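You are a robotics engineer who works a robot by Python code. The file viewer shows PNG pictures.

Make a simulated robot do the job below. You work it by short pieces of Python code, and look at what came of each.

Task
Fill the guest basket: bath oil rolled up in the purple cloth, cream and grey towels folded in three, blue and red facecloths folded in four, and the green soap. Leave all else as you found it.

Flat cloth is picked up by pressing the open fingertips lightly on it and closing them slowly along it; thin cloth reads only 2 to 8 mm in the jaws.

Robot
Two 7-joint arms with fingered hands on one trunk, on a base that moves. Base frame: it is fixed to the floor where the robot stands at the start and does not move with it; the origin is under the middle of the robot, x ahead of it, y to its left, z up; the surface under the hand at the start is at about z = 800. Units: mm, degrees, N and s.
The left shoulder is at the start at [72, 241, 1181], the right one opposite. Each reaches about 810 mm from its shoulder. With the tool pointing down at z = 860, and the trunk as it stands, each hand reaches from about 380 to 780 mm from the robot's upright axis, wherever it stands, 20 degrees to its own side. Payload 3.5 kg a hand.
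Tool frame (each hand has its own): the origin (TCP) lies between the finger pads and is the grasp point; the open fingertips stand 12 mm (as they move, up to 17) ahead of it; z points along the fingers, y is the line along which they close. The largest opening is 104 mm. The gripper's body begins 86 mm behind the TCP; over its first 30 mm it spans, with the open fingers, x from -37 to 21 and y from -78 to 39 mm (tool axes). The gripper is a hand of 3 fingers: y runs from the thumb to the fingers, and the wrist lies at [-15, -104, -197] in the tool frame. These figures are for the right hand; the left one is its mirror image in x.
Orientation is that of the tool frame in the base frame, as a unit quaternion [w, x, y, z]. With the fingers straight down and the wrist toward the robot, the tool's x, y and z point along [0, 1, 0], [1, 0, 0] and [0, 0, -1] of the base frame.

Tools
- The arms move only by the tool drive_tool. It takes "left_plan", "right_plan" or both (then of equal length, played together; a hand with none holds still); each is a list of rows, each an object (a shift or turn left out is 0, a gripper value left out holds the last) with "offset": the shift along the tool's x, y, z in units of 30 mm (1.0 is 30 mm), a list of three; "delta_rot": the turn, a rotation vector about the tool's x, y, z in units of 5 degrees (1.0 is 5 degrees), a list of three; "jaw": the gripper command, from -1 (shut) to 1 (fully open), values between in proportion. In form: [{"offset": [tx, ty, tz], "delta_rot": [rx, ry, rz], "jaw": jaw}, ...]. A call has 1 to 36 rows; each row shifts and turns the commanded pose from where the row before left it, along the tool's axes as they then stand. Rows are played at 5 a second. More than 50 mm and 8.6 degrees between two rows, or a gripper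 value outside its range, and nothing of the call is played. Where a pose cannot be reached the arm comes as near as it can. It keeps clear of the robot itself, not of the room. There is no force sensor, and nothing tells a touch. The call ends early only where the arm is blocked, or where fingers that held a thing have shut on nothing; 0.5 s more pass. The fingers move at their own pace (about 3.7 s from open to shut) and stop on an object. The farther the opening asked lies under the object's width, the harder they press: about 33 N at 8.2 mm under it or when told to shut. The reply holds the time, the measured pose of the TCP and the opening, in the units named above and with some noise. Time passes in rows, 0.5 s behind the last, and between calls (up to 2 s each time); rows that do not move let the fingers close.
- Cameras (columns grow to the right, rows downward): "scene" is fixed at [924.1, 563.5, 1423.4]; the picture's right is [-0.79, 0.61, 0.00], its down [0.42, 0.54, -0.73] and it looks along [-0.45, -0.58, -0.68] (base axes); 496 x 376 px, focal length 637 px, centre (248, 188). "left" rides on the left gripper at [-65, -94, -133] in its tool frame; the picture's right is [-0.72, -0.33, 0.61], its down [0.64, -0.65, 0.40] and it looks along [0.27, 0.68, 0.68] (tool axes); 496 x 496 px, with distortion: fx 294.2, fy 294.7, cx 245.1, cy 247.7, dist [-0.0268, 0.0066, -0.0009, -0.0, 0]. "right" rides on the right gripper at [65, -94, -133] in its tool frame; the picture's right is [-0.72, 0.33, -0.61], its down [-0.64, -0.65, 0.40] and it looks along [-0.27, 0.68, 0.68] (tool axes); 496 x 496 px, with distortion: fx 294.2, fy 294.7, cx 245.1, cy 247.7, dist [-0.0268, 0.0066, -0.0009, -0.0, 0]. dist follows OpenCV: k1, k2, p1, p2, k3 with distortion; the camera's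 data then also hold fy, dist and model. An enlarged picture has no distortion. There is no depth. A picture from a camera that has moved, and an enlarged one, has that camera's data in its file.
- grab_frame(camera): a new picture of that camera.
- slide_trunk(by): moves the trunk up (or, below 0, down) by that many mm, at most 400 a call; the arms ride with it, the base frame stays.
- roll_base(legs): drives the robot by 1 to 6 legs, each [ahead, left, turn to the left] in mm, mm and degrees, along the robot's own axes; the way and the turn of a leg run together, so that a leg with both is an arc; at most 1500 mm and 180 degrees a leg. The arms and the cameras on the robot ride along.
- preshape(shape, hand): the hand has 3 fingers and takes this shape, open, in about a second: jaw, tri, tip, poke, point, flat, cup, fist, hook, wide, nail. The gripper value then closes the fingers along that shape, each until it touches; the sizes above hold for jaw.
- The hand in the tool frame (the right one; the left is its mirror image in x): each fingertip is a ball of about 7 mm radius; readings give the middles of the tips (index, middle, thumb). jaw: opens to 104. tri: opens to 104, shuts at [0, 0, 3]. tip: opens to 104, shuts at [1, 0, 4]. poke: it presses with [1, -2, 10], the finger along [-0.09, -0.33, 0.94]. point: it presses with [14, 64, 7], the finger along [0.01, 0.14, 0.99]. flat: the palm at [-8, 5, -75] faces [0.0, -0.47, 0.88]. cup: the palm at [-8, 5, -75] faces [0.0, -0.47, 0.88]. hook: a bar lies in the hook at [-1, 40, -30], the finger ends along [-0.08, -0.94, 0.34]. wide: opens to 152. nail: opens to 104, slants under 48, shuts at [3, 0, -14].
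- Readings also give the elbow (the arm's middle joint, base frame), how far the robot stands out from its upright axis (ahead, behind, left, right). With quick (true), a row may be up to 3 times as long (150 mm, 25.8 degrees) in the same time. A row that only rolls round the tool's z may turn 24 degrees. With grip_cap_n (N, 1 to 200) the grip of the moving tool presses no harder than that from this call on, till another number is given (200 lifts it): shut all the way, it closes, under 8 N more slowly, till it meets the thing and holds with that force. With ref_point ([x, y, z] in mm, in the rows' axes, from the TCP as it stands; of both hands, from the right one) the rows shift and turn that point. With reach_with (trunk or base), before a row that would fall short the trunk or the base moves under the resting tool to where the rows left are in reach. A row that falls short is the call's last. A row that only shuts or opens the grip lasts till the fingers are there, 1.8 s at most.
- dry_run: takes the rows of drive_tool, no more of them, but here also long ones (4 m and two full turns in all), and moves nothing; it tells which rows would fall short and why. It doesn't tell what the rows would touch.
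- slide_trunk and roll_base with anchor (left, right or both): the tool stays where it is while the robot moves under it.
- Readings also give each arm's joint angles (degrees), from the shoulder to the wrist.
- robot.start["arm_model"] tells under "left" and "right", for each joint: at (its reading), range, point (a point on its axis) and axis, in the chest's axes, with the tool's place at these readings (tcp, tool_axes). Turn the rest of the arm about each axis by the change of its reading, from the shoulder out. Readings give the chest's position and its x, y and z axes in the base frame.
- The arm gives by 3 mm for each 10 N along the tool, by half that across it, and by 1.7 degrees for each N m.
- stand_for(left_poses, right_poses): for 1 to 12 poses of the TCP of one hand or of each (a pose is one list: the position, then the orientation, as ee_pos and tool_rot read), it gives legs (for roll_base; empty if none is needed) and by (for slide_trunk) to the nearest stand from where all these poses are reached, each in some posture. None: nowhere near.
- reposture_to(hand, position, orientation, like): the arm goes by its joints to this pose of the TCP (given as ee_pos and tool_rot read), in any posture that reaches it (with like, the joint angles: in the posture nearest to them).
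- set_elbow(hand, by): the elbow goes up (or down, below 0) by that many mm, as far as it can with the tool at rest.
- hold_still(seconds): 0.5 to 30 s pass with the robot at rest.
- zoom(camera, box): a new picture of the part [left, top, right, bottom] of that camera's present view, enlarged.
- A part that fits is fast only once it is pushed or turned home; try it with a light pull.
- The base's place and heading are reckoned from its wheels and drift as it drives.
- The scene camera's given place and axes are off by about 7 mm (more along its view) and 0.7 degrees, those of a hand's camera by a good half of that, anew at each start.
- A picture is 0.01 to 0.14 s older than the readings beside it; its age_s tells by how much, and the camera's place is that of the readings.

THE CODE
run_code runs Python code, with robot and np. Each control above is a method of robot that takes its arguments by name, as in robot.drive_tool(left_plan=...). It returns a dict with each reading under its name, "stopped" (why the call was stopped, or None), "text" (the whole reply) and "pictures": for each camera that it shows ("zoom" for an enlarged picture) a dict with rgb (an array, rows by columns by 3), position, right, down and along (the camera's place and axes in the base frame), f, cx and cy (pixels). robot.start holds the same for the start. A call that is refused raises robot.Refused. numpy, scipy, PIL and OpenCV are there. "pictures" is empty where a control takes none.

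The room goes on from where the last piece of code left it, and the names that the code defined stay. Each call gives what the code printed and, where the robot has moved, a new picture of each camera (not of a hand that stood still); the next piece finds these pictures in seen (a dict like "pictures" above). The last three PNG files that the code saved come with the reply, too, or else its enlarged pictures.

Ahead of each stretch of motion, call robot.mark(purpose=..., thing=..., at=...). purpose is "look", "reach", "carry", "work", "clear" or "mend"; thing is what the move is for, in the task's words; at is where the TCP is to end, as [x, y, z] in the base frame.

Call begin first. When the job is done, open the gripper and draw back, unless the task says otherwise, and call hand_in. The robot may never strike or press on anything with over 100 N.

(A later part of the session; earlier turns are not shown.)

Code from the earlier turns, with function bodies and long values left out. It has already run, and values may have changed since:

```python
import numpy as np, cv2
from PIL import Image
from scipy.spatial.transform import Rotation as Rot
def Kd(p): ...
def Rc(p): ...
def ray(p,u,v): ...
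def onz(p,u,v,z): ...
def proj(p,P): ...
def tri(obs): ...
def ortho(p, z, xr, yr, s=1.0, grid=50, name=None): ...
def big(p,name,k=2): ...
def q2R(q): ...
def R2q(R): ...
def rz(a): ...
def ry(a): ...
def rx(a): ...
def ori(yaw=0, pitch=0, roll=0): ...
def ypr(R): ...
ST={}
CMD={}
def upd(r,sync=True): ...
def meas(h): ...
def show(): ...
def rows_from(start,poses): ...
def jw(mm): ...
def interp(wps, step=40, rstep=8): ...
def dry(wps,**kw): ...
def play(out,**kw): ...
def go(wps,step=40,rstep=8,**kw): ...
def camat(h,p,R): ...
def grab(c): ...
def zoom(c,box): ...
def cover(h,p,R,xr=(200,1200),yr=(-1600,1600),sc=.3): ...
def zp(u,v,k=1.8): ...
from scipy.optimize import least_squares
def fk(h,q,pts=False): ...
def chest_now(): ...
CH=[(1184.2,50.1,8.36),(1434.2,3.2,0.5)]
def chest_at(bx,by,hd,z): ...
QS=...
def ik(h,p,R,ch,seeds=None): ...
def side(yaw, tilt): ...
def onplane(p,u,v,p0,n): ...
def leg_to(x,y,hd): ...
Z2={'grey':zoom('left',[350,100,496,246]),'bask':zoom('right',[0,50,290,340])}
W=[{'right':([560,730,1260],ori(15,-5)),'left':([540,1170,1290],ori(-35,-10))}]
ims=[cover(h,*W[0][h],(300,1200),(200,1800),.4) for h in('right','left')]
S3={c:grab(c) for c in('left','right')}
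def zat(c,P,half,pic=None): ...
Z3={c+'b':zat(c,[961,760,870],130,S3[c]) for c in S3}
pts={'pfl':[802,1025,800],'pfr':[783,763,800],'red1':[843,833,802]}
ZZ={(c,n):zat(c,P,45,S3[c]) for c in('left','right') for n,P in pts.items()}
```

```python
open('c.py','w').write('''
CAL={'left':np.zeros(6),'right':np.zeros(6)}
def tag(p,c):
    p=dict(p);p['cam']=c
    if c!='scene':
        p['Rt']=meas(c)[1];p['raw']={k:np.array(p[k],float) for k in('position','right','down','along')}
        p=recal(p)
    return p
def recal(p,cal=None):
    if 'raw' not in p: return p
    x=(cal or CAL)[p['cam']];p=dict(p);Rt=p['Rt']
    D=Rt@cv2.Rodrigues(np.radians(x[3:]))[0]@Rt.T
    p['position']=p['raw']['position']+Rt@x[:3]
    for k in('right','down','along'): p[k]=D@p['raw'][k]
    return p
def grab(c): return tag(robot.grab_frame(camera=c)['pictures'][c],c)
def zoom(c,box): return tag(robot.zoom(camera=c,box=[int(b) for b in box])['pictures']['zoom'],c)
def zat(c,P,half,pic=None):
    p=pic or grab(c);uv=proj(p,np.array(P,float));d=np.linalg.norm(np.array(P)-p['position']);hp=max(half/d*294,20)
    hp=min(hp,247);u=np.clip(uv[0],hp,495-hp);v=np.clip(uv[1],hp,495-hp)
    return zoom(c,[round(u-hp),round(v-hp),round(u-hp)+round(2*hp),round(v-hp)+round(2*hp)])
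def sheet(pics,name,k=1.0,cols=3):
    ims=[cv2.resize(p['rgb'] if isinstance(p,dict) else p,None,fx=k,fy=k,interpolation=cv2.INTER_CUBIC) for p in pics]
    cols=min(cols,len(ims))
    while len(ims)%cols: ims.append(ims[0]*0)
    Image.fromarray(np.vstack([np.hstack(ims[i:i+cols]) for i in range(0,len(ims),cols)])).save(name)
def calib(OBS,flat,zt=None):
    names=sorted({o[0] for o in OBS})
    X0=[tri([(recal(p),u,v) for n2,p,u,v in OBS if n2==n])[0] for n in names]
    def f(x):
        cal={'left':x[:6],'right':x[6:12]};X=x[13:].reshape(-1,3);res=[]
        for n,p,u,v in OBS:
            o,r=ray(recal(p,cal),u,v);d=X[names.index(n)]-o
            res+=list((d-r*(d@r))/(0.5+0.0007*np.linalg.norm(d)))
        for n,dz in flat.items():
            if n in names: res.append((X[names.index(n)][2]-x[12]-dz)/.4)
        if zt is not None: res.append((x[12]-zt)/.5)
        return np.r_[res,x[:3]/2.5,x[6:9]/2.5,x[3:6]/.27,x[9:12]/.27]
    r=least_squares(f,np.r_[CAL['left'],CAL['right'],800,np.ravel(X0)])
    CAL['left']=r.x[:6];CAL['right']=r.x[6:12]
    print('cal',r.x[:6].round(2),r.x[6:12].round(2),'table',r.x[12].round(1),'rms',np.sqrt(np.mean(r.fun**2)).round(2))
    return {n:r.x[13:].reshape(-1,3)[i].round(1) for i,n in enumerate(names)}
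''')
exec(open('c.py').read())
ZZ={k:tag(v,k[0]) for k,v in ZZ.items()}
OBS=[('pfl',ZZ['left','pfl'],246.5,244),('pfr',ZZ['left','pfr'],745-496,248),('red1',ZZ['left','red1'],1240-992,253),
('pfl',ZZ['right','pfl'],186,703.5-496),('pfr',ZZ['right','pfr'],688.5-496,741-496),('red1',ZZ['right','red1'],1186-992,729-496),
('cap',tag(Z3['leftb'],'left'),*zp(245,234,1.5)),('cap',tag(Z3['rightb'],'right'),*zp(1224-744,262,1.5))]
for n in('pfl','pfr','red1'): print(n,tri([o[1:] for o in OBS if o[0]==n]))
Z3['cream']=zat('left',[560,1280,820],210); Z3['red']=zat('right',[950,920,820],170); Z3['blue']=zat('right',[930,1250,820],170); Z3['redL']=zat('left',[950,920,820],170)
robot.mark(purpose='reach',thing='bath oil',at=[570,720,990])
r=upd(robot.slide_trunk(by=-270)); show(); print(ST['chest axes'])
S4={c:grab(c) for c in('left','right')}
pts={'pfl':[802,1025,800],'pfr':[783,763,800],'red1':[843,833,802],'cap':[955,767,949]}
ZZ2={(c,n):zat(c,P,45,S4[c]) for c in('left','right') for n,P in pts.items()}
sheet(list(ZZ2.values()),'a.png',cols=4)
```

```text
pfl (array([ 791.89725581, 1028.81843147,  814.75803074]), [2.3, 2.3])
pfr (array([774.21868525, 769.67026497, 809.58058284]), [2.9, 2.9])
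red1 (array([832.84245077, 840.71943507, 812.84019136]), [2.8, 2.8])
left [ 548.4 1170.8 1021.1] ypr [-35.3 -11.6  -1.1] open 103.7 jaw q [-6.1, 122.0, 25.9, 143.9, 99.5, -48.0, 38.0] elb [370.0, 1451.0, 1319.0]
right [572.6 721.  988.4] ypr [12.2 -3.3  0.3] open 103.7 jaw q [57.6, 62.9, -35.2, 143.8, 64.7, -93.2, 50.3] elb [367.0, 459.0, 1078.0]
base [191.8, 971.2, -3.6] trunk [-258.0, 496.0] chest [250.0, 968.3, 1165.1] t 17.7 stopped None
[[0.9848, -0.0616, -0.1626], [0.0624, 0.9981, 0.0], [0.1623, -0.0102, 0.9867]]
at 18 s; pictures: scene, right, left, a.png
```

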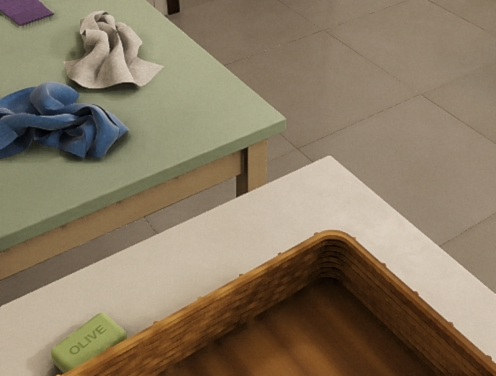

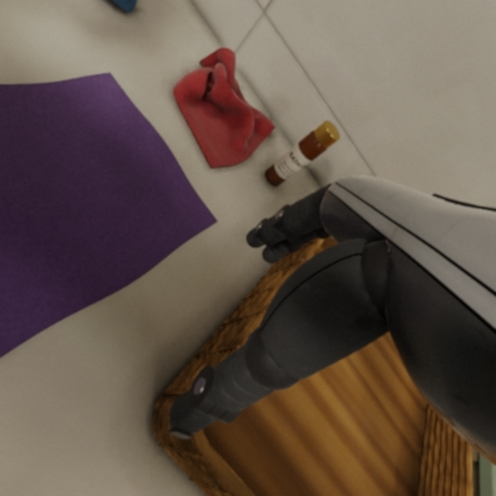

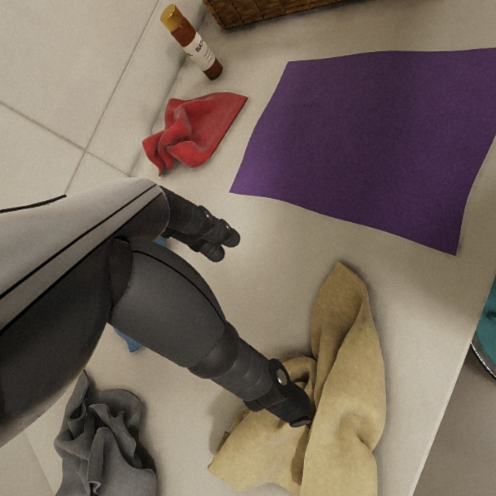

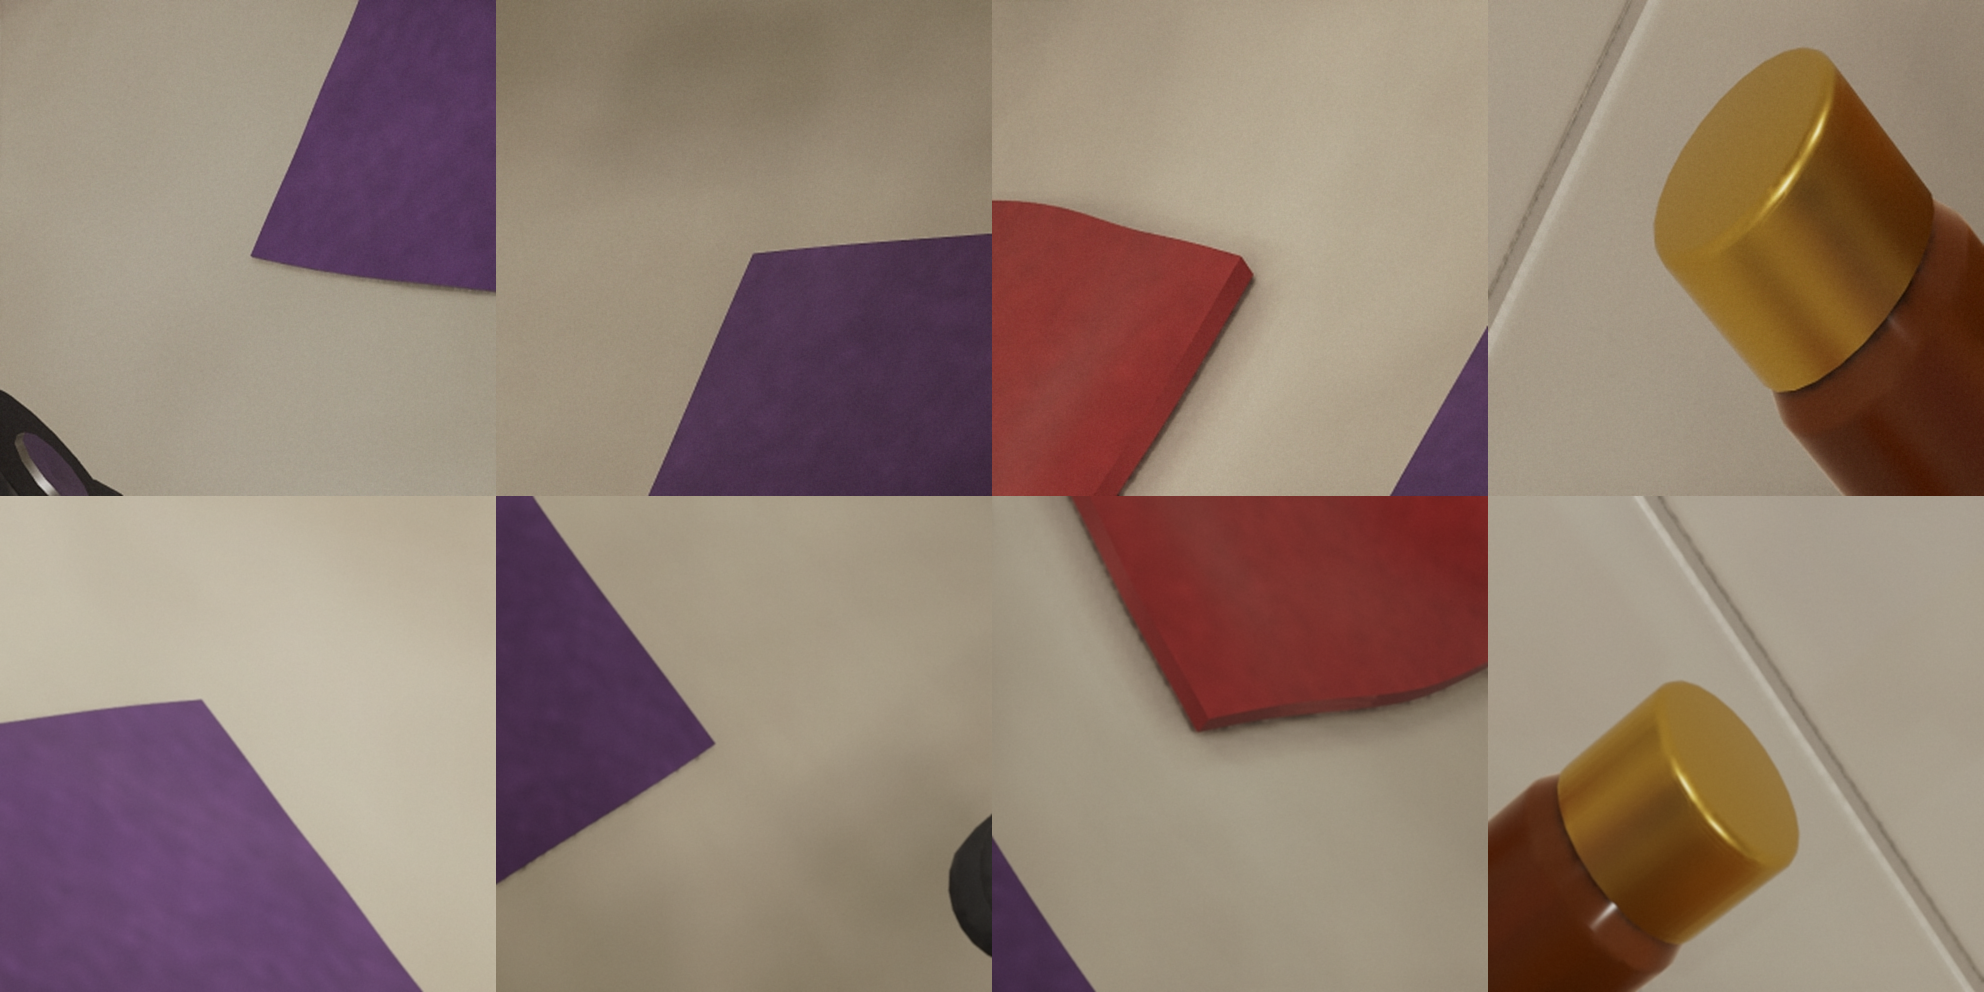

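```python
OBS+=[('pfl',ZZ2['left','pfl'],250.5,256),('pfr',ZZ2['left','pfr'],753-496,253.5),('red1',ZZ2['left','red1'],1247-992,266),('cap',ZZ2['left','cap'],1745-1488,150),
('pfl',ZZ2['right','pfl'],202,699-496),('pfr',ZZ2['right','pfr'],715-496,743.5-496),('red1',ZZ2['right','red1'],1202-992,726-496),('cap',ZZ2['right','cap'],1731-1488,776-496)]
FLAT={'pfl':1,'pfr':1,'red1':2.5}
X=calib(OBS,FLAT);print(X)
CH.append((1165.1,58.3,9.36))
S4={c:recal(S4[c]) for c in S4}
Z4={'pur':zat('left',[620,905,800],260,S4['left'])}
ortho(Z4['pur'],801,(390,850),(700,1120),2,50,'b.png')
ortho(S4['right'],801,(390,1100),(550,1120),1.3,50,'a.png')
```

```text
cal [-0.57 -2.29 -1.81  0.11 -0.09  0.08] [-1.01  1.77  2.11 -0.06 -0.58  0.12] table 799.4 rms 0.4
{'cap': array([960.6, 760.4, 944.3]), 'pfl': array([ 799.3, 1025.6,  800.5]), 'pfr': array([778.8, 762.6, 800.4]), 'red1': array([839.3, 834.3, 801.9])}
at 18 s; pictures: b.png, a.png
```

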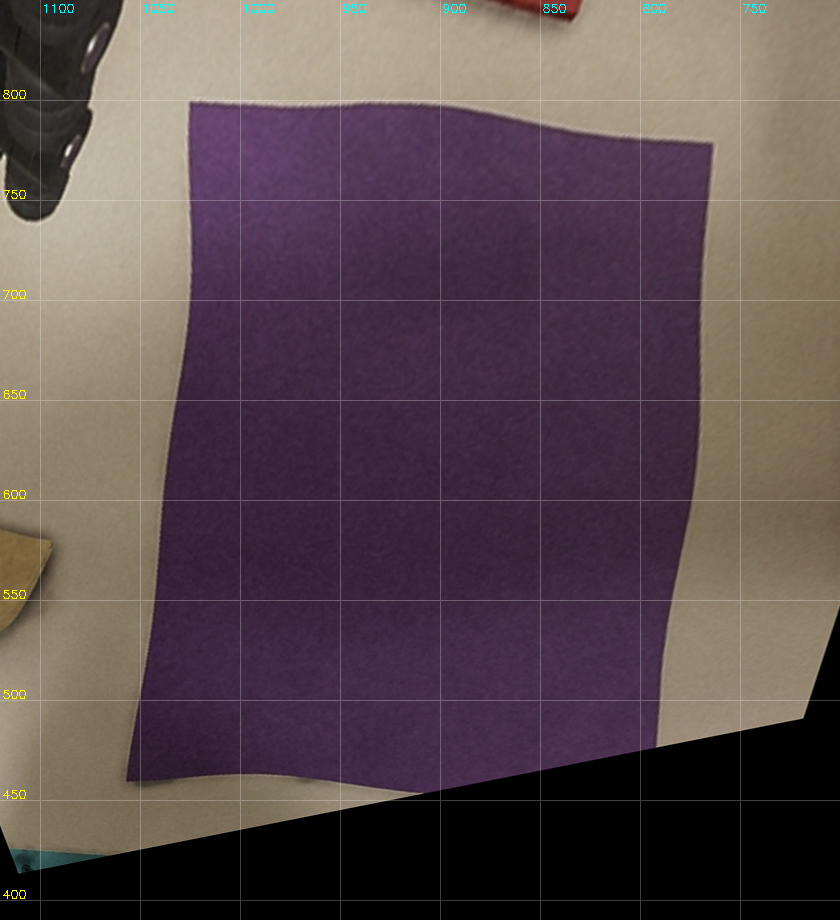

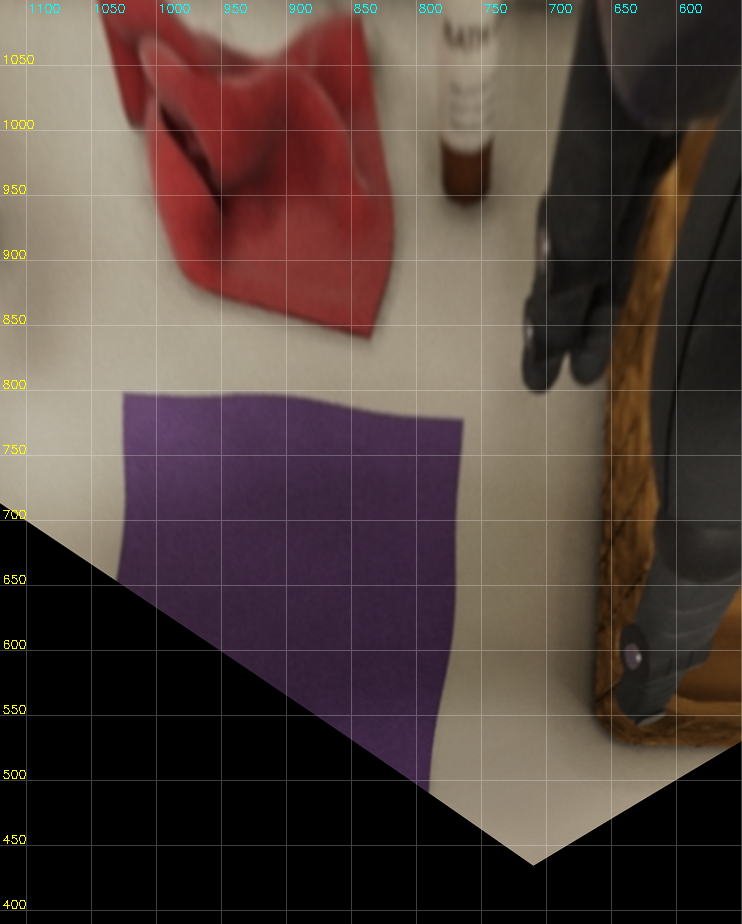

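```python
ZT=799.5
B=np.array([960.6,760.4,ZT+72]);Rg=side(25,18)
Pg=B-Rg[:,2]*4
CY=-4.9
cdir=rz(CY)[:,0];cw=rz(CY)[:,1];C0=np.array([451,925.5,ZT])
Bl=C0+cdir*115+[0,0,22]
Rl=ori(CY,0,-18); print('bottle axis when laid',Rl@Rg.T@[0,0,1],cw)
Pl=Bl-Rl[:,2]*4
W1=[{'right':([760,770,965],side(25,25),jw(78))},{'right':(Pg+[-65,0,25],Rg)},{'right':(Pg,Rg)}]
W2=[{'right':(Pg+[-15,0,50],Rg)},{'right':([800,830,960],Rot.from_matrix(Rg).as_matrix())},{'right':(Pl+[20,0,110],Rl)},{'right':(Pl,Rl)}]
print(dry(W1+W2))
ch=chest_now()
for w in W1+W2: print(ik('right',*w['right'][:2],ch,[ST['right_joint angles']]+QS['l']))
```

```text
bottle axis when laid [ 8.54169231e-02  9.96345296e-01 -1.19889621e-17] [0.08541692 0.9963453  0.        ]
every row is in reach
right fingertips at the last pose, as now bent (base frame): [[624.0, 915.0, 820.0], [623.0, 899.0, 824.0], [507.0, 920.0, 823.0]]
(0.0, array([ 28.,  21., -33., 124., -22., -78., 121.]), array([364., 627., 898.]))
(0.0, array([ 36.,   9., -26.,  82., -33., -44., 131.]), array([411., 682., 906.]))
(0.0, array([ 47.,  -3., -13.,  54., -47., -27., 135.]), array([462., 734., 941.]))
(0.0, array([ 46.,   5., -23.,  70., -31., -40., 128.]), array([455., 702., 936.]))
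(0.0, array([ 30.,   9., -36., 110., -35., -68., 127.]), array([381., 688., 889.]))
(0.0, array([ 119.,    1., -112.,  120.,   71.,  -94.,  114.]), array([ 543.,  729., 1254.]))
(0.0, array([  88.,    4., -111.,  117.,   44., -108.,  111.]), array([ 549.,  716., 1092.]))
at 18 s; pictures: scene
```

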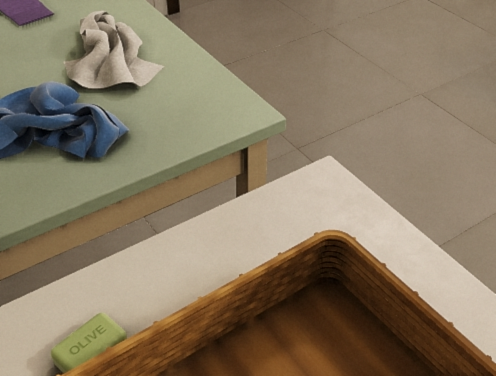

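```python
robot.mark(purpose='reach',thing='bath oil',at=[float(a) for a in Pg])
r=go([{'right':([700,760,985],Rot.from_matrix(meas('right')[1]).as_matrix()@Rot.from_rotvec(Rot.from_matrix(meas('right')[1].T@Rg).as_rotvec()*.5).as_matrix(),jw(80))},{'right':([830,762,945],Rg)}],step=40); show(); print(ST['right_fingertips'])
```

```text
left [ 548.2 1170.9 1020.6] ypr [-35.3 -11.6  -1.1] open 103.7 jaw q [-5.9, 121.9, 25.9, 143.9, 99.7, -48.1, 37.9] elb [370.0, 1452.0, 1318.0]
right [829.6 760.7 944.1] ypr [-65.3   0.1  72. ] open 79.4 jaw q [30.6, 16.0, -28.8, 105.3, -27.3, -58.9, 127.5] elb [380.0, 649.0, 896.0]
base [191.9, 971.2, -3.6] trunk [-258.0, 496.0] chest [250.2, 968.3, 1164.1] t 20.9 stopped None
[[5.7, 47.5, 4.2], [-10.8, 47.6, 4.0], [0.4, -48.0, 3.4]]
at 21 s; pictures: scene, right
```

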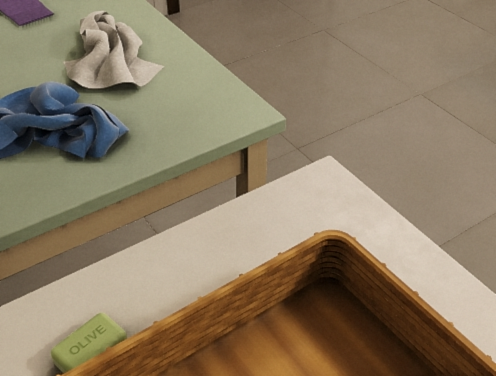

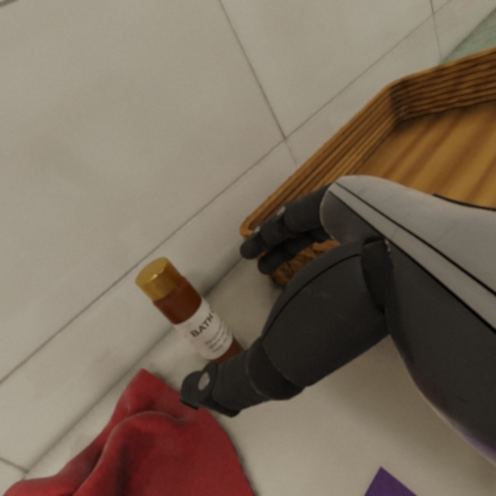

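```python
p=grab('right'); print(proj(p,[960.6,760.4,944.3]))
z=zat('right',[960.6,760.4,944.3],40,p); print(proj(z,[960.6,760.4,944.3])); pl=grab('left'); sheet([z,pl],'a.png')
TIPS=[]
def logt():
    for h in('left','right'):
        if ST[h+'_shape']=='jaw': TIPS.append((h,ST[h+'_opening'],ST[h+'_fingertips']))
logt()
```

```text
[155.21898505 267.8063177 ]
[250.47927214 246.04223443]
at 21 s; pictures: a.png
```

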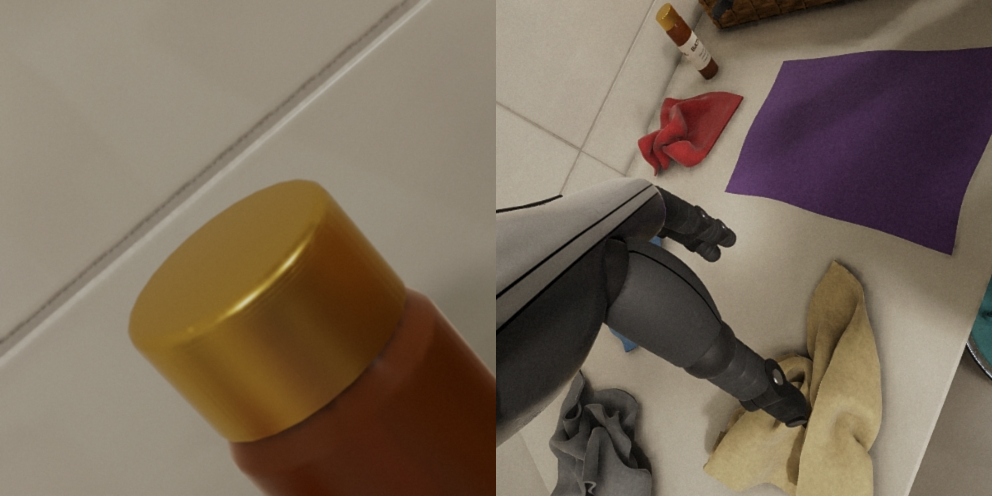

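```python
OBS.append(('cap',z,228,263))
X=calib(OBS,FLAT);print(X)
B=np.array([X['cap'][0],X['cap'][1],ZT+72]);Pg=B-Rg[:,2]*1
r=go([{'right':(Pg+[-60,-4,18],Rg)},{'right':(Pg,Rg),'step':20}],step=35); show()
p=grab('right'); big(p,'a.png',1.5)
```

```text
cal [ 0.54 -2.39 -2.4   0.08 -0.09 -0.04] [-0.51  3.35  1.37 -0.09 -0.58 -0.  ] table 800.1 rms 0.42
{'cap': array([962.4, 762.4, 945.1]), 'pfl': array([ 800.6, 1027.3,  801.1]), 'pfr': array([780.7, 764.2, 801.1]), 'red1': array([841.1, 836. , 802.6])}
left [ 548.4 1170.9 1020.2] ypr [-35.3 -11.6  -1.1] open 103.7 jaw q [-6.0, 121.9, 25.9, 143.9, 99.5, -48.0, 37.9] elb [371.0, 1452.0, 1318.0]
right [961.1 761.  871. ] ypr [-65.1   0.3  71.9] open 79.4 jaw q [50.5, 2.8, -26.6, 51.5, -44.9, -31.2, 146.6] elb [472.0, 712.0, 950.0]
base [191.8, 971.2, -3.6] trunk [-258.0, 496.0] chest [250.2, 968.3, 1164.2] t 22.9 stopped None
at 23 s; pictures: scene, right, a.png
```

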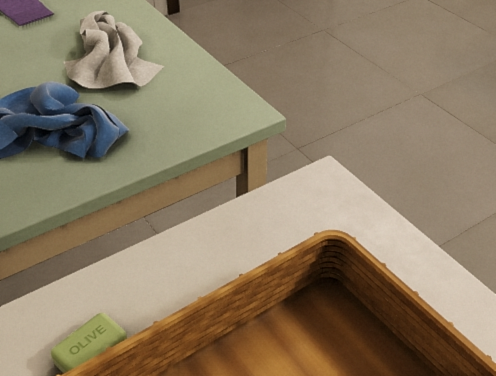

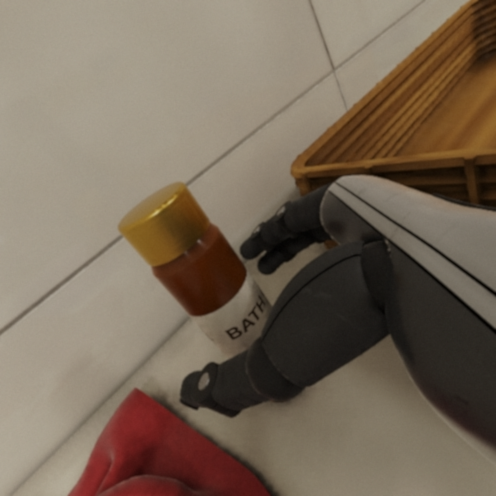

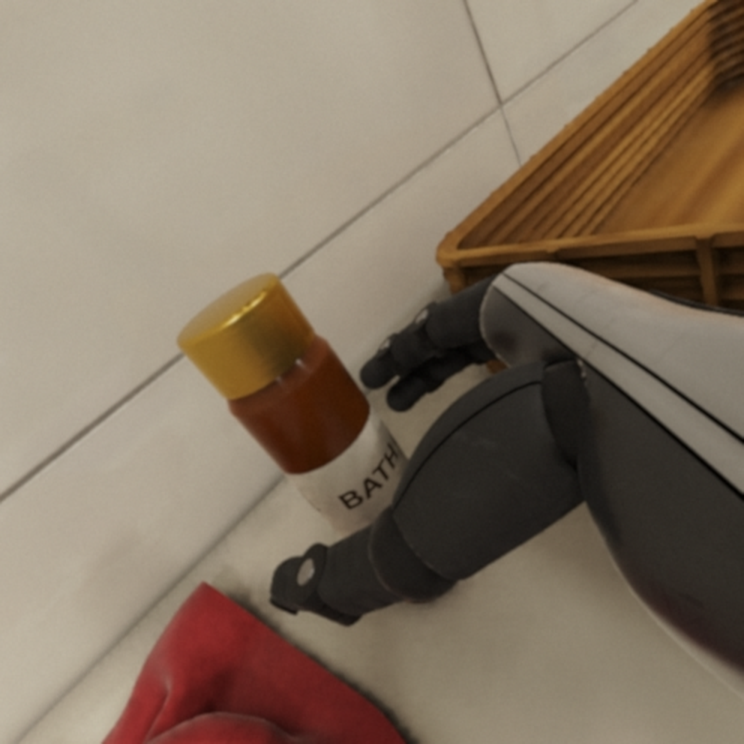

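```python
print(proj(p,X['cap']))
OBS.append(('cap',p,*zp(229,312,1.5)))
X=calib(OBS,FLAT);print(X)
r=go([{'right':(None,None,jw(46)),'n':1},{'right':(None,None,-1),'n':3}],grip_cap_n=20); show(); print(ST['right_fingertips']); logt()
```

```text
[151.39846464 206.45954619]
cal [ 0.64 -2.27 -2.29  0.08 -0.09 -0.05] [-0.08  3.41  1.4  -0.1  -0.61  0.05] table 799.9 rms 0.42
{'cap': array([963. , 762.3, 944.8]), 'pfl': array([ 800.9, 1027.4,  800.9]), 'pfr': array([781. , 764.2, 800.8]), 'red1': array([841.4, 836. , 802.4])}
left [ 548.5 1171.  1020.2] ypr [-35.3 -11.6  -1.1] open 103.7 jaw q [-6.0, 121.9, 25.9, 143.9, 99.5, -48.0, 37.9] elb [371.0, 1452.0, 1318.0]
right [961.9 760.5 871. ] ypr [-65.1   0.4  71.9] open 34.2 jaw q [50.7, 2.7, -26.6, 51.2, -44.9, -31.1, 146.6] elb [473.0, 712.0, 951.0]
base [191.9, 971.2, -3.6] trunk [-258.0, 496.0] chest [250.2, 968.3, 1164.2] t 25.3 stopped None
[[6.4, 23.3, 3.7], [-10.5, 23.2, 4.6], [0.1, -26.7, 3.0]]
at 25 s; pictures: scene, right
```

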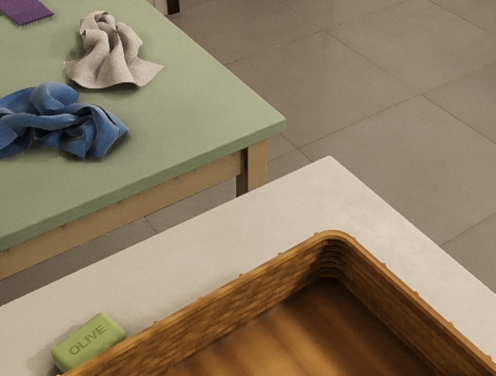

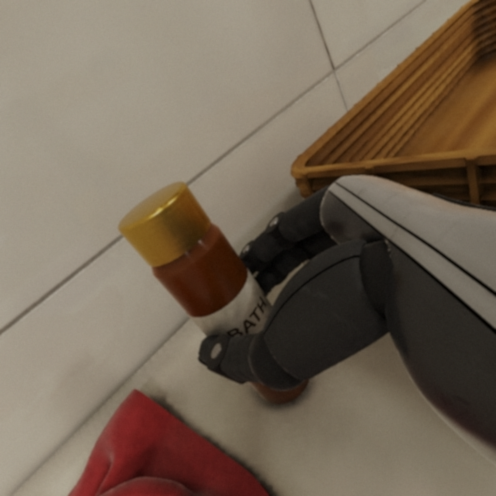

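```python
ZT=799.9
C0=np.array([452.5,927,ZT]);Bl=C0+cdir*110+[0,0,20.5];Pl=Bl-Rl[:,2]*1
def mixR(Ra,Rb,t): return Ra@Rot.from_rotvec(Rot.from_matrix(Ra.T@Rb).as_rotvec()*t).as_matrix()
W=[{'right':(Pg+[-8,0,35],Rg),'step':18},{'right':([880,800,950],mixR(Rg,Rl,.12))},{'right':([720,880,930],mixR(Rg,Rl,.6))},{'right':(Pl+[10,0,45],Rl)}]
print(dry(W))
robot.mark(purpose='carry',thing='bath oil onto the purple cloth',at=[float(a) for a in Pl])
r=go(W,step=35,rstep=7); show()
pl=grab('left');pr=grab('right')
ortho(pl,CMD['right'][0][2],(420,720),(780,1080),2.5,50,'a.png')
```

```text
every row is in reach
right fingertips at the last pose, as now bent (base frame): [[596.0, 919.0, 860.0], [594.0, 903.0, 865.0], [545.0, 918.0, 863.0]]
left [ 548.9 1170.9 1019.6] ypr [-35.3 -11.6  -1.2] open 103.7 jaw q [-6.0, 122.0, 25.9, 143.9, 99.6, -48.1, 37.8] elb [371.0, 1451.0, 1318.0]
right [572.1 916.9 865. ] ypr [ -5.    0.2 -18.2] open 33.8 jaw q [87.4, 5.7, -102.1, 119.2, 45.0, -115.0, 105.9] elb [549.0, 707.0, 1091.0]
base [191.8, 971.2, -3.6] trunk [-258.0, 496.0] chest [250.7, 968.2, 1163.7] t 29.7 stopped None
at 30 s; pictures: scene, right, a.png
```

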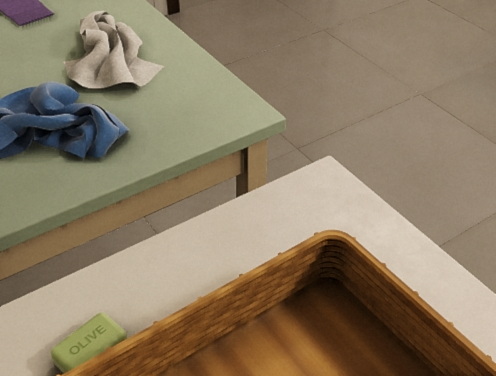

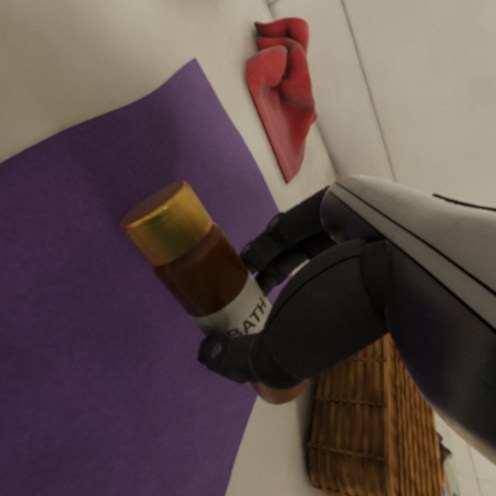

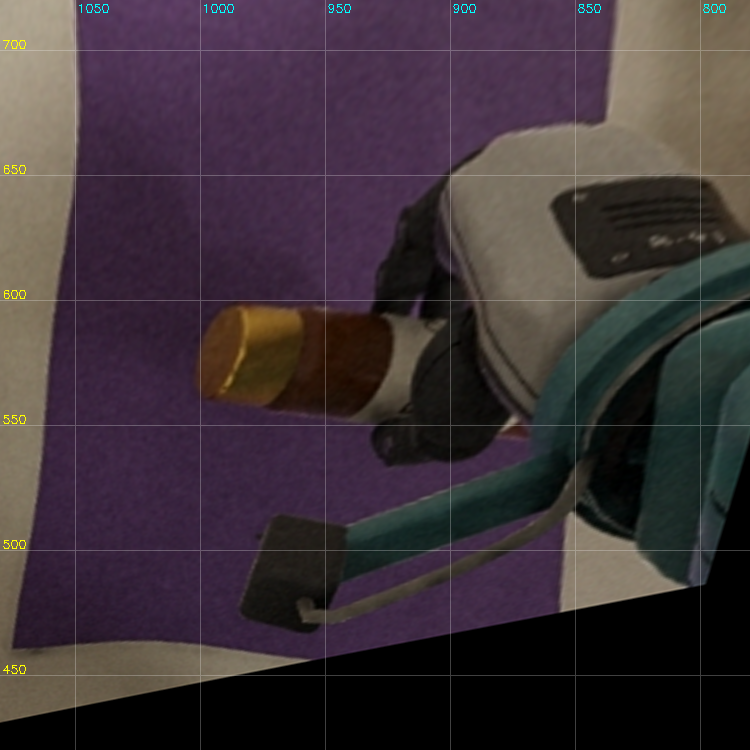

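```python
Pl=Bl-Rl[:,2]*1+[0,0,-0.5]
r=go([{'right':(Pl+[0,0,8],Rl),'step':20},{'right':(Pl,Rl),'step':4}]); show()
robot.mark(purpose='clear',thing='bath oil',at=[600,850,930])
r=go([{'right':(None,None,jw(58)),'n':2}]); logt()
r=go([{'right':(Pl-Rl[:,2]*40,Rl),'step':20},{'right':([600,850,930],ori(CY+10,0,0),jw(40))}],step=35); show(); logt()
pl=grab('left')
ortho(pl,ZT+20,(420,720),(780,1080),2.5,50,'a.png')
```

```text
left [ 548.6 1170.9 1020.3] ypr [-35.3 -11.6  -1.1] open 103.7 jaw q [-6.2, 122.0, 25.8, 143.8, 99.3, -47.9, 38.0] elb [371.0, 1451.0, 1319.0]
right [562.7 917.7 821.9] ypr [ -5.    0.3 -18.1] open 33.8 jaw q [88.5, 2.8, -112.1, 116.5, 44.7, -107.9, 113.2] elb [550.0, 720.0, 1094.0]
base [191.8, 971.2, -3.6] trunk [-258.0, 496.0] chest [249.7, 968.4, 1164.8] t 30.8 stopped None
left [ 549.1 1171.4 1019.9] ypr [-35.3 -11.5  -1.2] open 103.7 jaw q [-6.0, 121.9, 25.9, 143.9, 99.6, -48.0, 37.8] elb [371.0, 1452.0, 1318.0]
right [600.7 849.9 929.6] ypr [ 5.1 -0.  -0.2] open 39.5 jaw q [104.3, 37.5, -103.0, 137.6, 47.9, -83.4, 96.9] elb [501.0, 550.0, 1176.0]
base [191.9, 971.2, -3.6] trunk [-258.0, 496.0] chest [250.6, 968.9, 1163.8] t 34.1 stopped None
at 34 s; pictures: scene, right, a.png
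```

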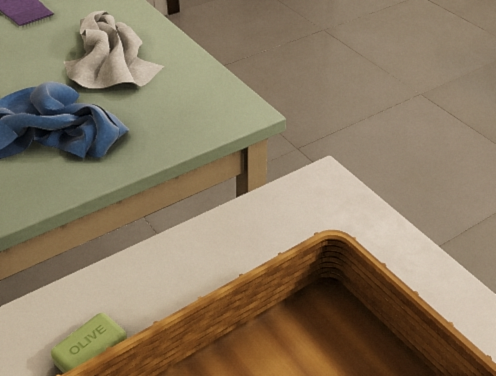

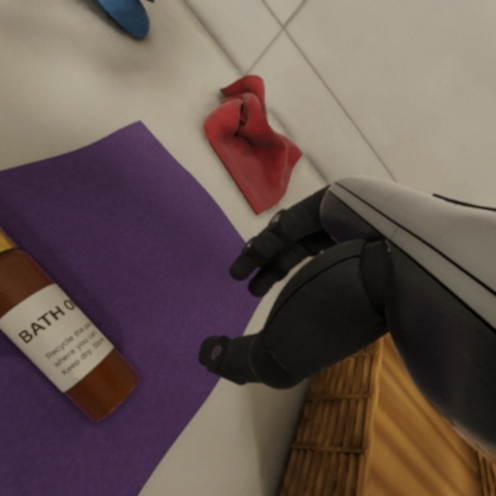

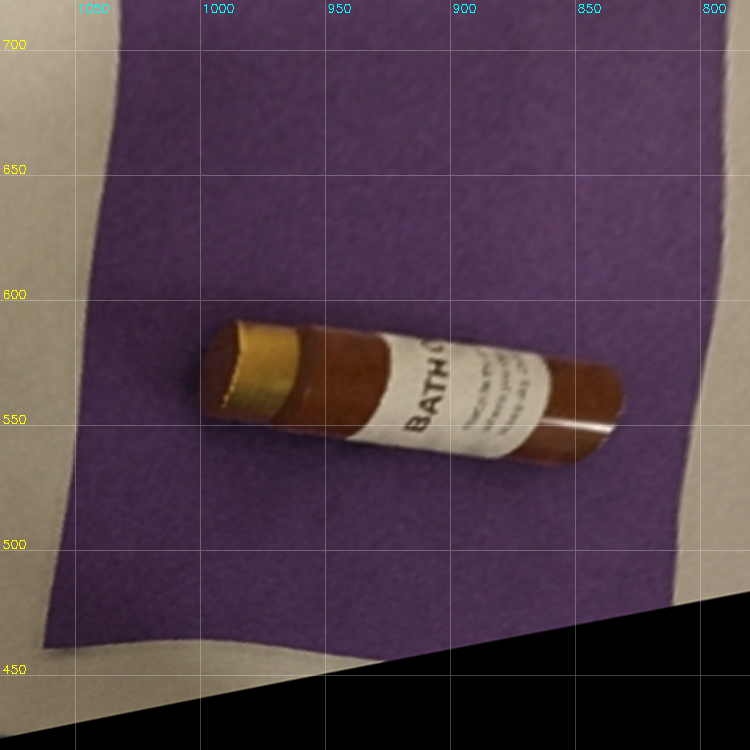

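```python
robot.mark(purpose='reach',thing="purple cloth's near edge",at=[480,850,815])
r=upd(robot.roll_base(legs=[leg_to(60,945,-5)])); show()
YR,YL=CY+18,CY-18
pr_=C0+cdir*31-cw*78; pl_=C0+cdir*33+cw*78
W=[{'right':(pr_+[-15,0,75],ori(YR),jw(36)),'left':(pl_+[-15,0,75],ori(YL),jw(36))}]
print(dry(W+[{'right':(pr_+[0,0,11],ori(YR)),'left':(pl_+[0,0,11],ori(YL))},{'right':(pr_+[60,0,75],ori(YR,-10)),'left':(pl_+[60,0,75],ori(YL,-10))},{'right':(pr_+[130,0,25],ori(YR,-25)),'left':(pl_+[130,0,25],ori(YL,-25))}]))
for h in('left','right'): print(camat(h,*W[0][h][:2])['position'])
```

```text
left [ 421.3 1135.4 1019.9] ypr [-36.6 -11.5  -1.1] open 103.7 jaw q [-6.0, 122.0, 25.9, 143.9, 99.6, -48.0, 37.8] elb [250.0, 1420.0, 1318.0]
right [464.5 812.7 929.6] ypr [ 3.6 -0.  -0.2] open 39.5 jaw q [104.3, 37.4, -103.0, 137.7, 47.9, -83.5, 97.0] elb [358.0, 516.0, 1176.0]
base [56.3, 942.3, -5.4] trunk [-258.0, 496.0] chest [118.1, 940.0, 1163.8] t 35.8 stopped None
left hand would fall short: row 1, 2, 3, 4 (row 1: joint 4 at its end (1 is at the shoulder); short by 195.0 mm and 17.0 degrees; another posture of the arm reaches the last pose; with reach_with the robot looks for a place from which the rows are in reach)
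left fingertips at the last pose, as now bent (base frame): [[666.0, 976.0, 797.0], [673.0, 991.0, 796.0], [571.0, 1023.0, 848.0]]
right fingertips at the last pose, as now bent (base frame): [[627.0, 858.0, 810.0], [631.0, 841.0, 810.0], [580.0, 840.0, 834.0]]
[ 364.7814477   978.53848413 1008.06736021]
[ 354.77763312  888.48665987 1008.43270421]
at 36 s; pictures: scene, right, left
```

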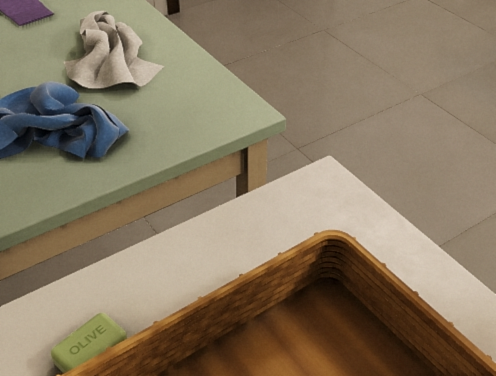

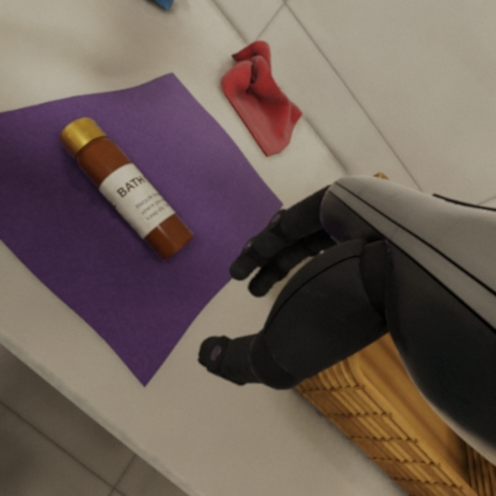

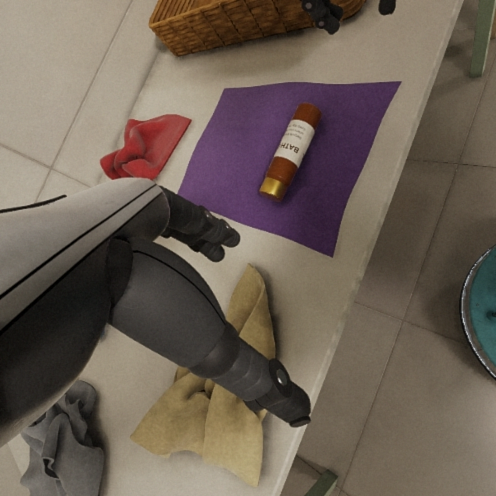

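```python
pl=grab('left');pr=grab('right')
za=zat('left',[560,920,800],200,pl)
ortho(za,ZT+1,(400,820),(740,1100),2.2,50,'a.png')
ch=chest_now()
print(ik('left',pl_+[-15,0,75],ori(YL),ch))
tgt={'left':(pl_+[-15,0,75],ori(YL),jw(36))}
for mid in([520,1120,980],[520,1150,930],[480,1200,930]):
    print(mid,dry([{'left':(mid,ori(-25,0))},tgt]))
```

```text
(0.0, array([ 61.,  39., -71., 136.,  30., -91.,  65.]), array([ 374., 1329., 1011.]))
[520, 1120, 980] left hand would fall short: row 2 (row 2: joint 1, 2 at its end (1 is at the shoulder); short by 3.0 mm and 0.0 degrees; another posture of the arm reaches the last pose; with reach_with the robot looks for a place from which the rows are in reach)
left fingertips at the last pose, as now bent (base frame): [[527.0, 974.0, 872.0], [535.0, 989.0, 871.0], [422.0, 1025.0, 873.0]]
[520, 1150, 930] left hand would fall short: row 2 (row 2: joint 1, 2 at its end (1 is at the shoulder); short by 3.0 mm and 0.0 degrees; another posture of the arm reaches the last pose; with reach_with the robot looks for a place from which the rows are in reach)
left fingertips at the last pose, as now bent (base frame): [[527.0, 974.0, 872.0], [535.0, 989.0, 871.0], [422.0, 1025.0, 873.0]]
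[480, 1200, 930] left hand would fall short: row 2 (row 2: joint 1, 2 at its end (1 is at the shoulder); short by 3.0 mm and 0.0 degrees; another posture of the arm reaches the last pose; with reach_with the robot looks for a place from which the rows are in reach)
left fingertips at the last pose, as now bent (base frame): [[527.0, 974.0, 872.0], [535.0, 989.0, 871.0], [422.0, 1025.0, 873.0]]
at 36 s; pictures: scene, a.png
```

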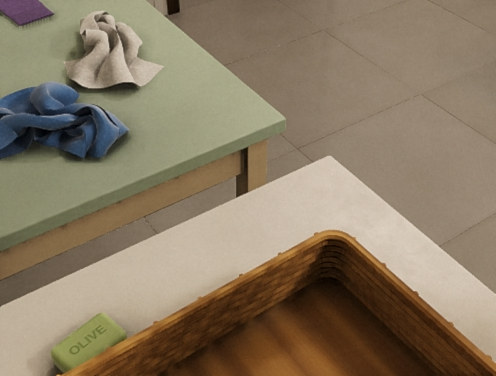

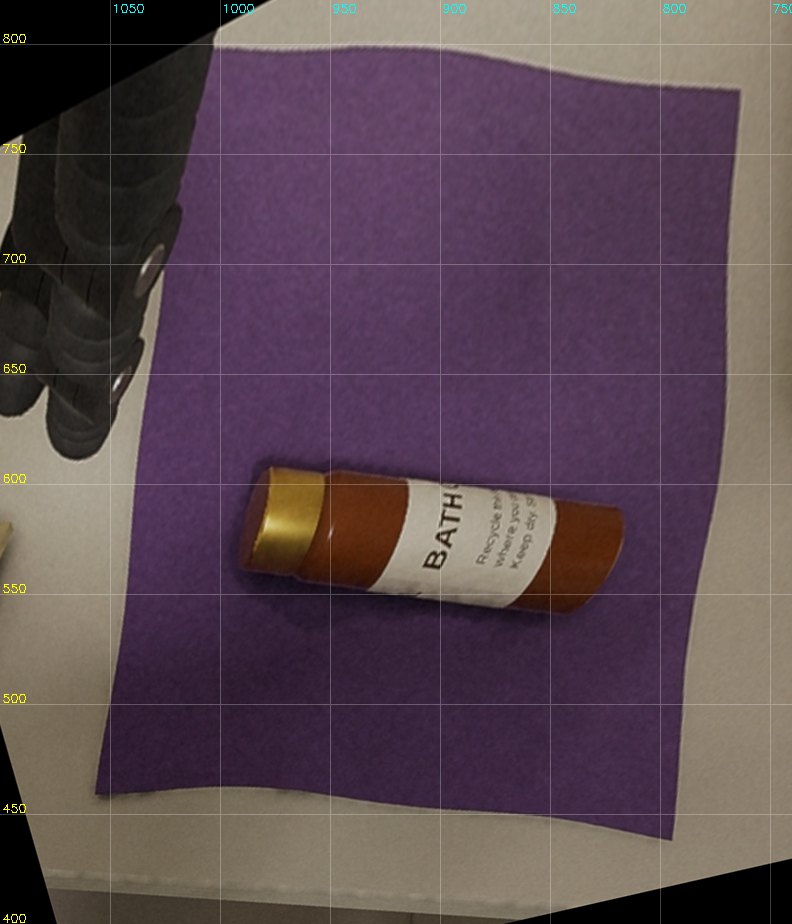

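```python
def jpath(h,q1,n=8):
    c,Rc_=chest_now();q0=np.array(ST[h+'_joint angles'])
    for t in np.linspace(0,1,n):
        p,R,P=fk(h,q0+(np.array(q1)-q0)*t,True);print(round(t,2),(c+Rc_@p).round(0),ypr(Rc_@R),'elb',(c+Rc_@P[3]).round(0))
C0=np.array([452,926,ZT])
pr_=C0+cdir*34-cw*78; pl_=C0+cdir*33+cw*78
print(pr_,pl_)
tl=pl_+[0,30,110]
e,q,el=ik('left',tl,ori(YL),ch,[[50,45,-50,130,40,-90,55]]);print(e,q)
jpath('left',q)
```

```text
[479.21322007 845.38089151 799.9       ] [ 491.54191478 1000.89617464  799.9       ]
0.0 [ 63.  45. -64. 137.  38. -90.  61.]
0.0 [ 421. 1135. 1020.] [-36.7 -11.5  -1.1] elb [ 250. 1420. 1318.]
0.14 [ 442. 1181. 1010.] [-26.1  -8.6  -1.4] elb [ 221. 1453. 1271.]
0.29 [ 454. 1206.  988.] [-18.6  -7.1  -3.6] elb [ 209. 1472. 1215.]
0.43 [ 463. 1206.  959.] [-14.3  -6.8  -6.2] elb [ 214. 1476. 1156.]
0.57 [ 472. 1182.  932.] [-13.1  -6.7  -7.9] elb [ 238. 1465. 1103.]
0.71 [ 482. 1140.  913.] [-14.5  -6.   -7.8] elb [ 275. 1440. 1061.]
0.86 [ 490. 1088.  905.] [-17.7  -3.9  -5.2] elb [ 321. 1402. 1038.]
1.0 [ 495. 1034.  908.] [-22.2   0.    0.1] elb [ 368. 1355. 1033.]
at 36 s; pictures: none, as the robot has not moved
```

```python
r=upd(robot.reposture_to(hand='left',position=[float(a) for a in tl],orientation=R2q(ori(YL)),like=[float(a) for a in q])); show()
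W=[{'right':(pr_+[0,0,40],ori(YR),jw(40)),'left':(pl_+[0,0,40],ori(YL),jw(40))}]
print(dry(W+[{'right':(pr_+[0,0,10],ori(YR)),'left':(pl_+[0,0,10],ori(YL))},{'right':(pr_+[60,0,75],ori(YR,-10)),'left':(pl_+[60,0,75],ori(YL,-10))},{'right':(pr_+[130,0,25],ori(YR,-25)),'left':(pl_+[130,0,25],ori(YL,-25))}]))
r=go([dict(W[0],n=9)],step=25); show(); logt()
```

```text
left [ 491.  1030.2  910.1] ypr [-22.6   0.2   0. ] open 103.7 jaw q [61.6, 43.8, -62.3, 137.3, 37.6, -91.3, 60.1] elb [367.0, 1351.0, 1027.0]
right [463.7 812.5 929.7] ypr [ 3.6 -0.  -0.2] open 39.5 jaw q [104.2, 37.4, -103.1, 137.7, 47.8, -83.5, 97.0] elb [357.0, 516.0, 1176.0]
base [55.9, 942.2, -5.4] trunk [-258.0, 496.0] chest [117.1, 939.9, 1164.2] t 38.7 stopped None
every row is in reach
left fingertips at the last pose, as now bent (base frame): [[666.0, 975.0, 797.0], [674.0, 991.0, 796.0], [572.0, 1022.0, 848.0]]
right fingertips at the last pose, as now bent (base frame): [[630.0, 856.0, 810.0], [634.0, 840.0, 810.0], [584.0, 839.0, 834.0]]
left [ 491.  1001.3  839.3] ypr [-23.1  -0.1  -0.1] open 40.7 jaw q [54.1, 38.6, -69.4, 129.7, 24.4, -84.8, 60.2] elb [356.0, 1328.0, 989.0]
right [479.2 845.5 838.9] ypr [13.1 -0.1 -0.2] open 39.5 jaw q [93.0, 31.4, -110.8, 126.5, 32.1, -72.3, 92.2] elb [372.0, 542.0, 1121.0]
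base [55.9, 942.2, -5.4] trunk [-258.0, 496.0] chest [117.1, 939.9, 1164.5] t 40.9 stopped None
at 41 s; pictures: scene, right, left
```

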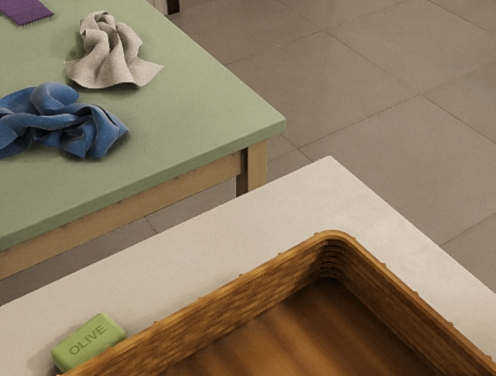

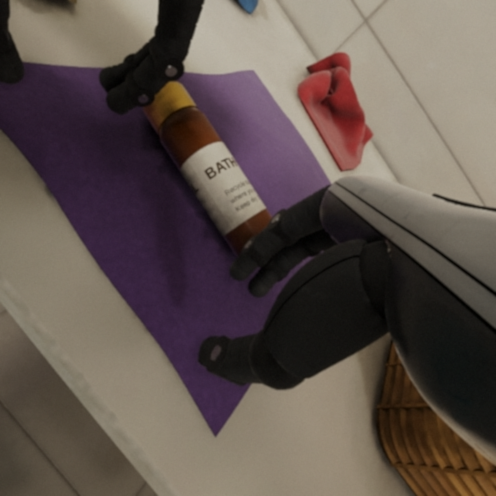

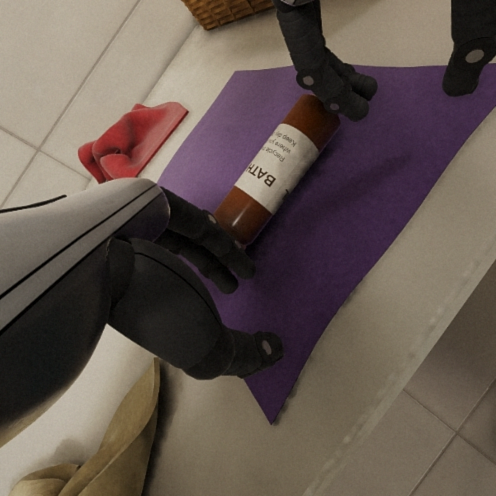

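```python
pl=grab('left');pr=grab('right')
def sideview(p,h,xoff=6,yr=(-110,110),zr=(-120,40),sc=4,name=None):
    P,R=meas(h);ys=np.arange(yr[0],yr[1],1/sc);zs=np.arange(zr[0],zr[1],1/sc)
    Zg,Yg=np.meshgrid(zs,ys,indexing='ij')
    W=P+np.stack([np.full_like(Yg,xoff),Yg,Zg],-1)@R.T
    uv=np.nan_to_num(proj(p,W),nan=-100).astype(np.float32)
    im=cv2.remap(p['rgb'],uv[...,0],uv[...,1],cv2.INTER_CUBIC)
    im=np.clip((im/255.)**.6*255,0,255).astype(np.uint8);ov=im.copy()
    for y in range(-200,200,20):
        c=int((y-yr[0])*sc);cv2.line(ov,(c,0),(c,2000),(255,255,255),1);cv2.putText(im,str(y),(c+2,12),0,.4,(0,255,255),1)
    for z_ in range(-200,200,20):
        c=int((z_-zr[0])*sc);cv2.line(ov,(0,c),(2000,c),(255,255,255),1);cv2.putText(im,str(z_),(2,c-2),0,.4,(255,255,0),1)
    im=cv2.addWeighted(im,.75,ov,.25,0)
    for t in ST[h+'_fingertips']: cv2.circle(im,(int((t[1]-yr[0])*sc),int((t[2]-zr[0])*sc)),int(7*sc),(255,0,0),1)
    if name: Image.fromarray(im).save(name)
    return im
z=zoom('left',[260,0,495,235]); sideview(z,'right',name='a.png')
```

```text
at 41 s; pictures: a.png
```

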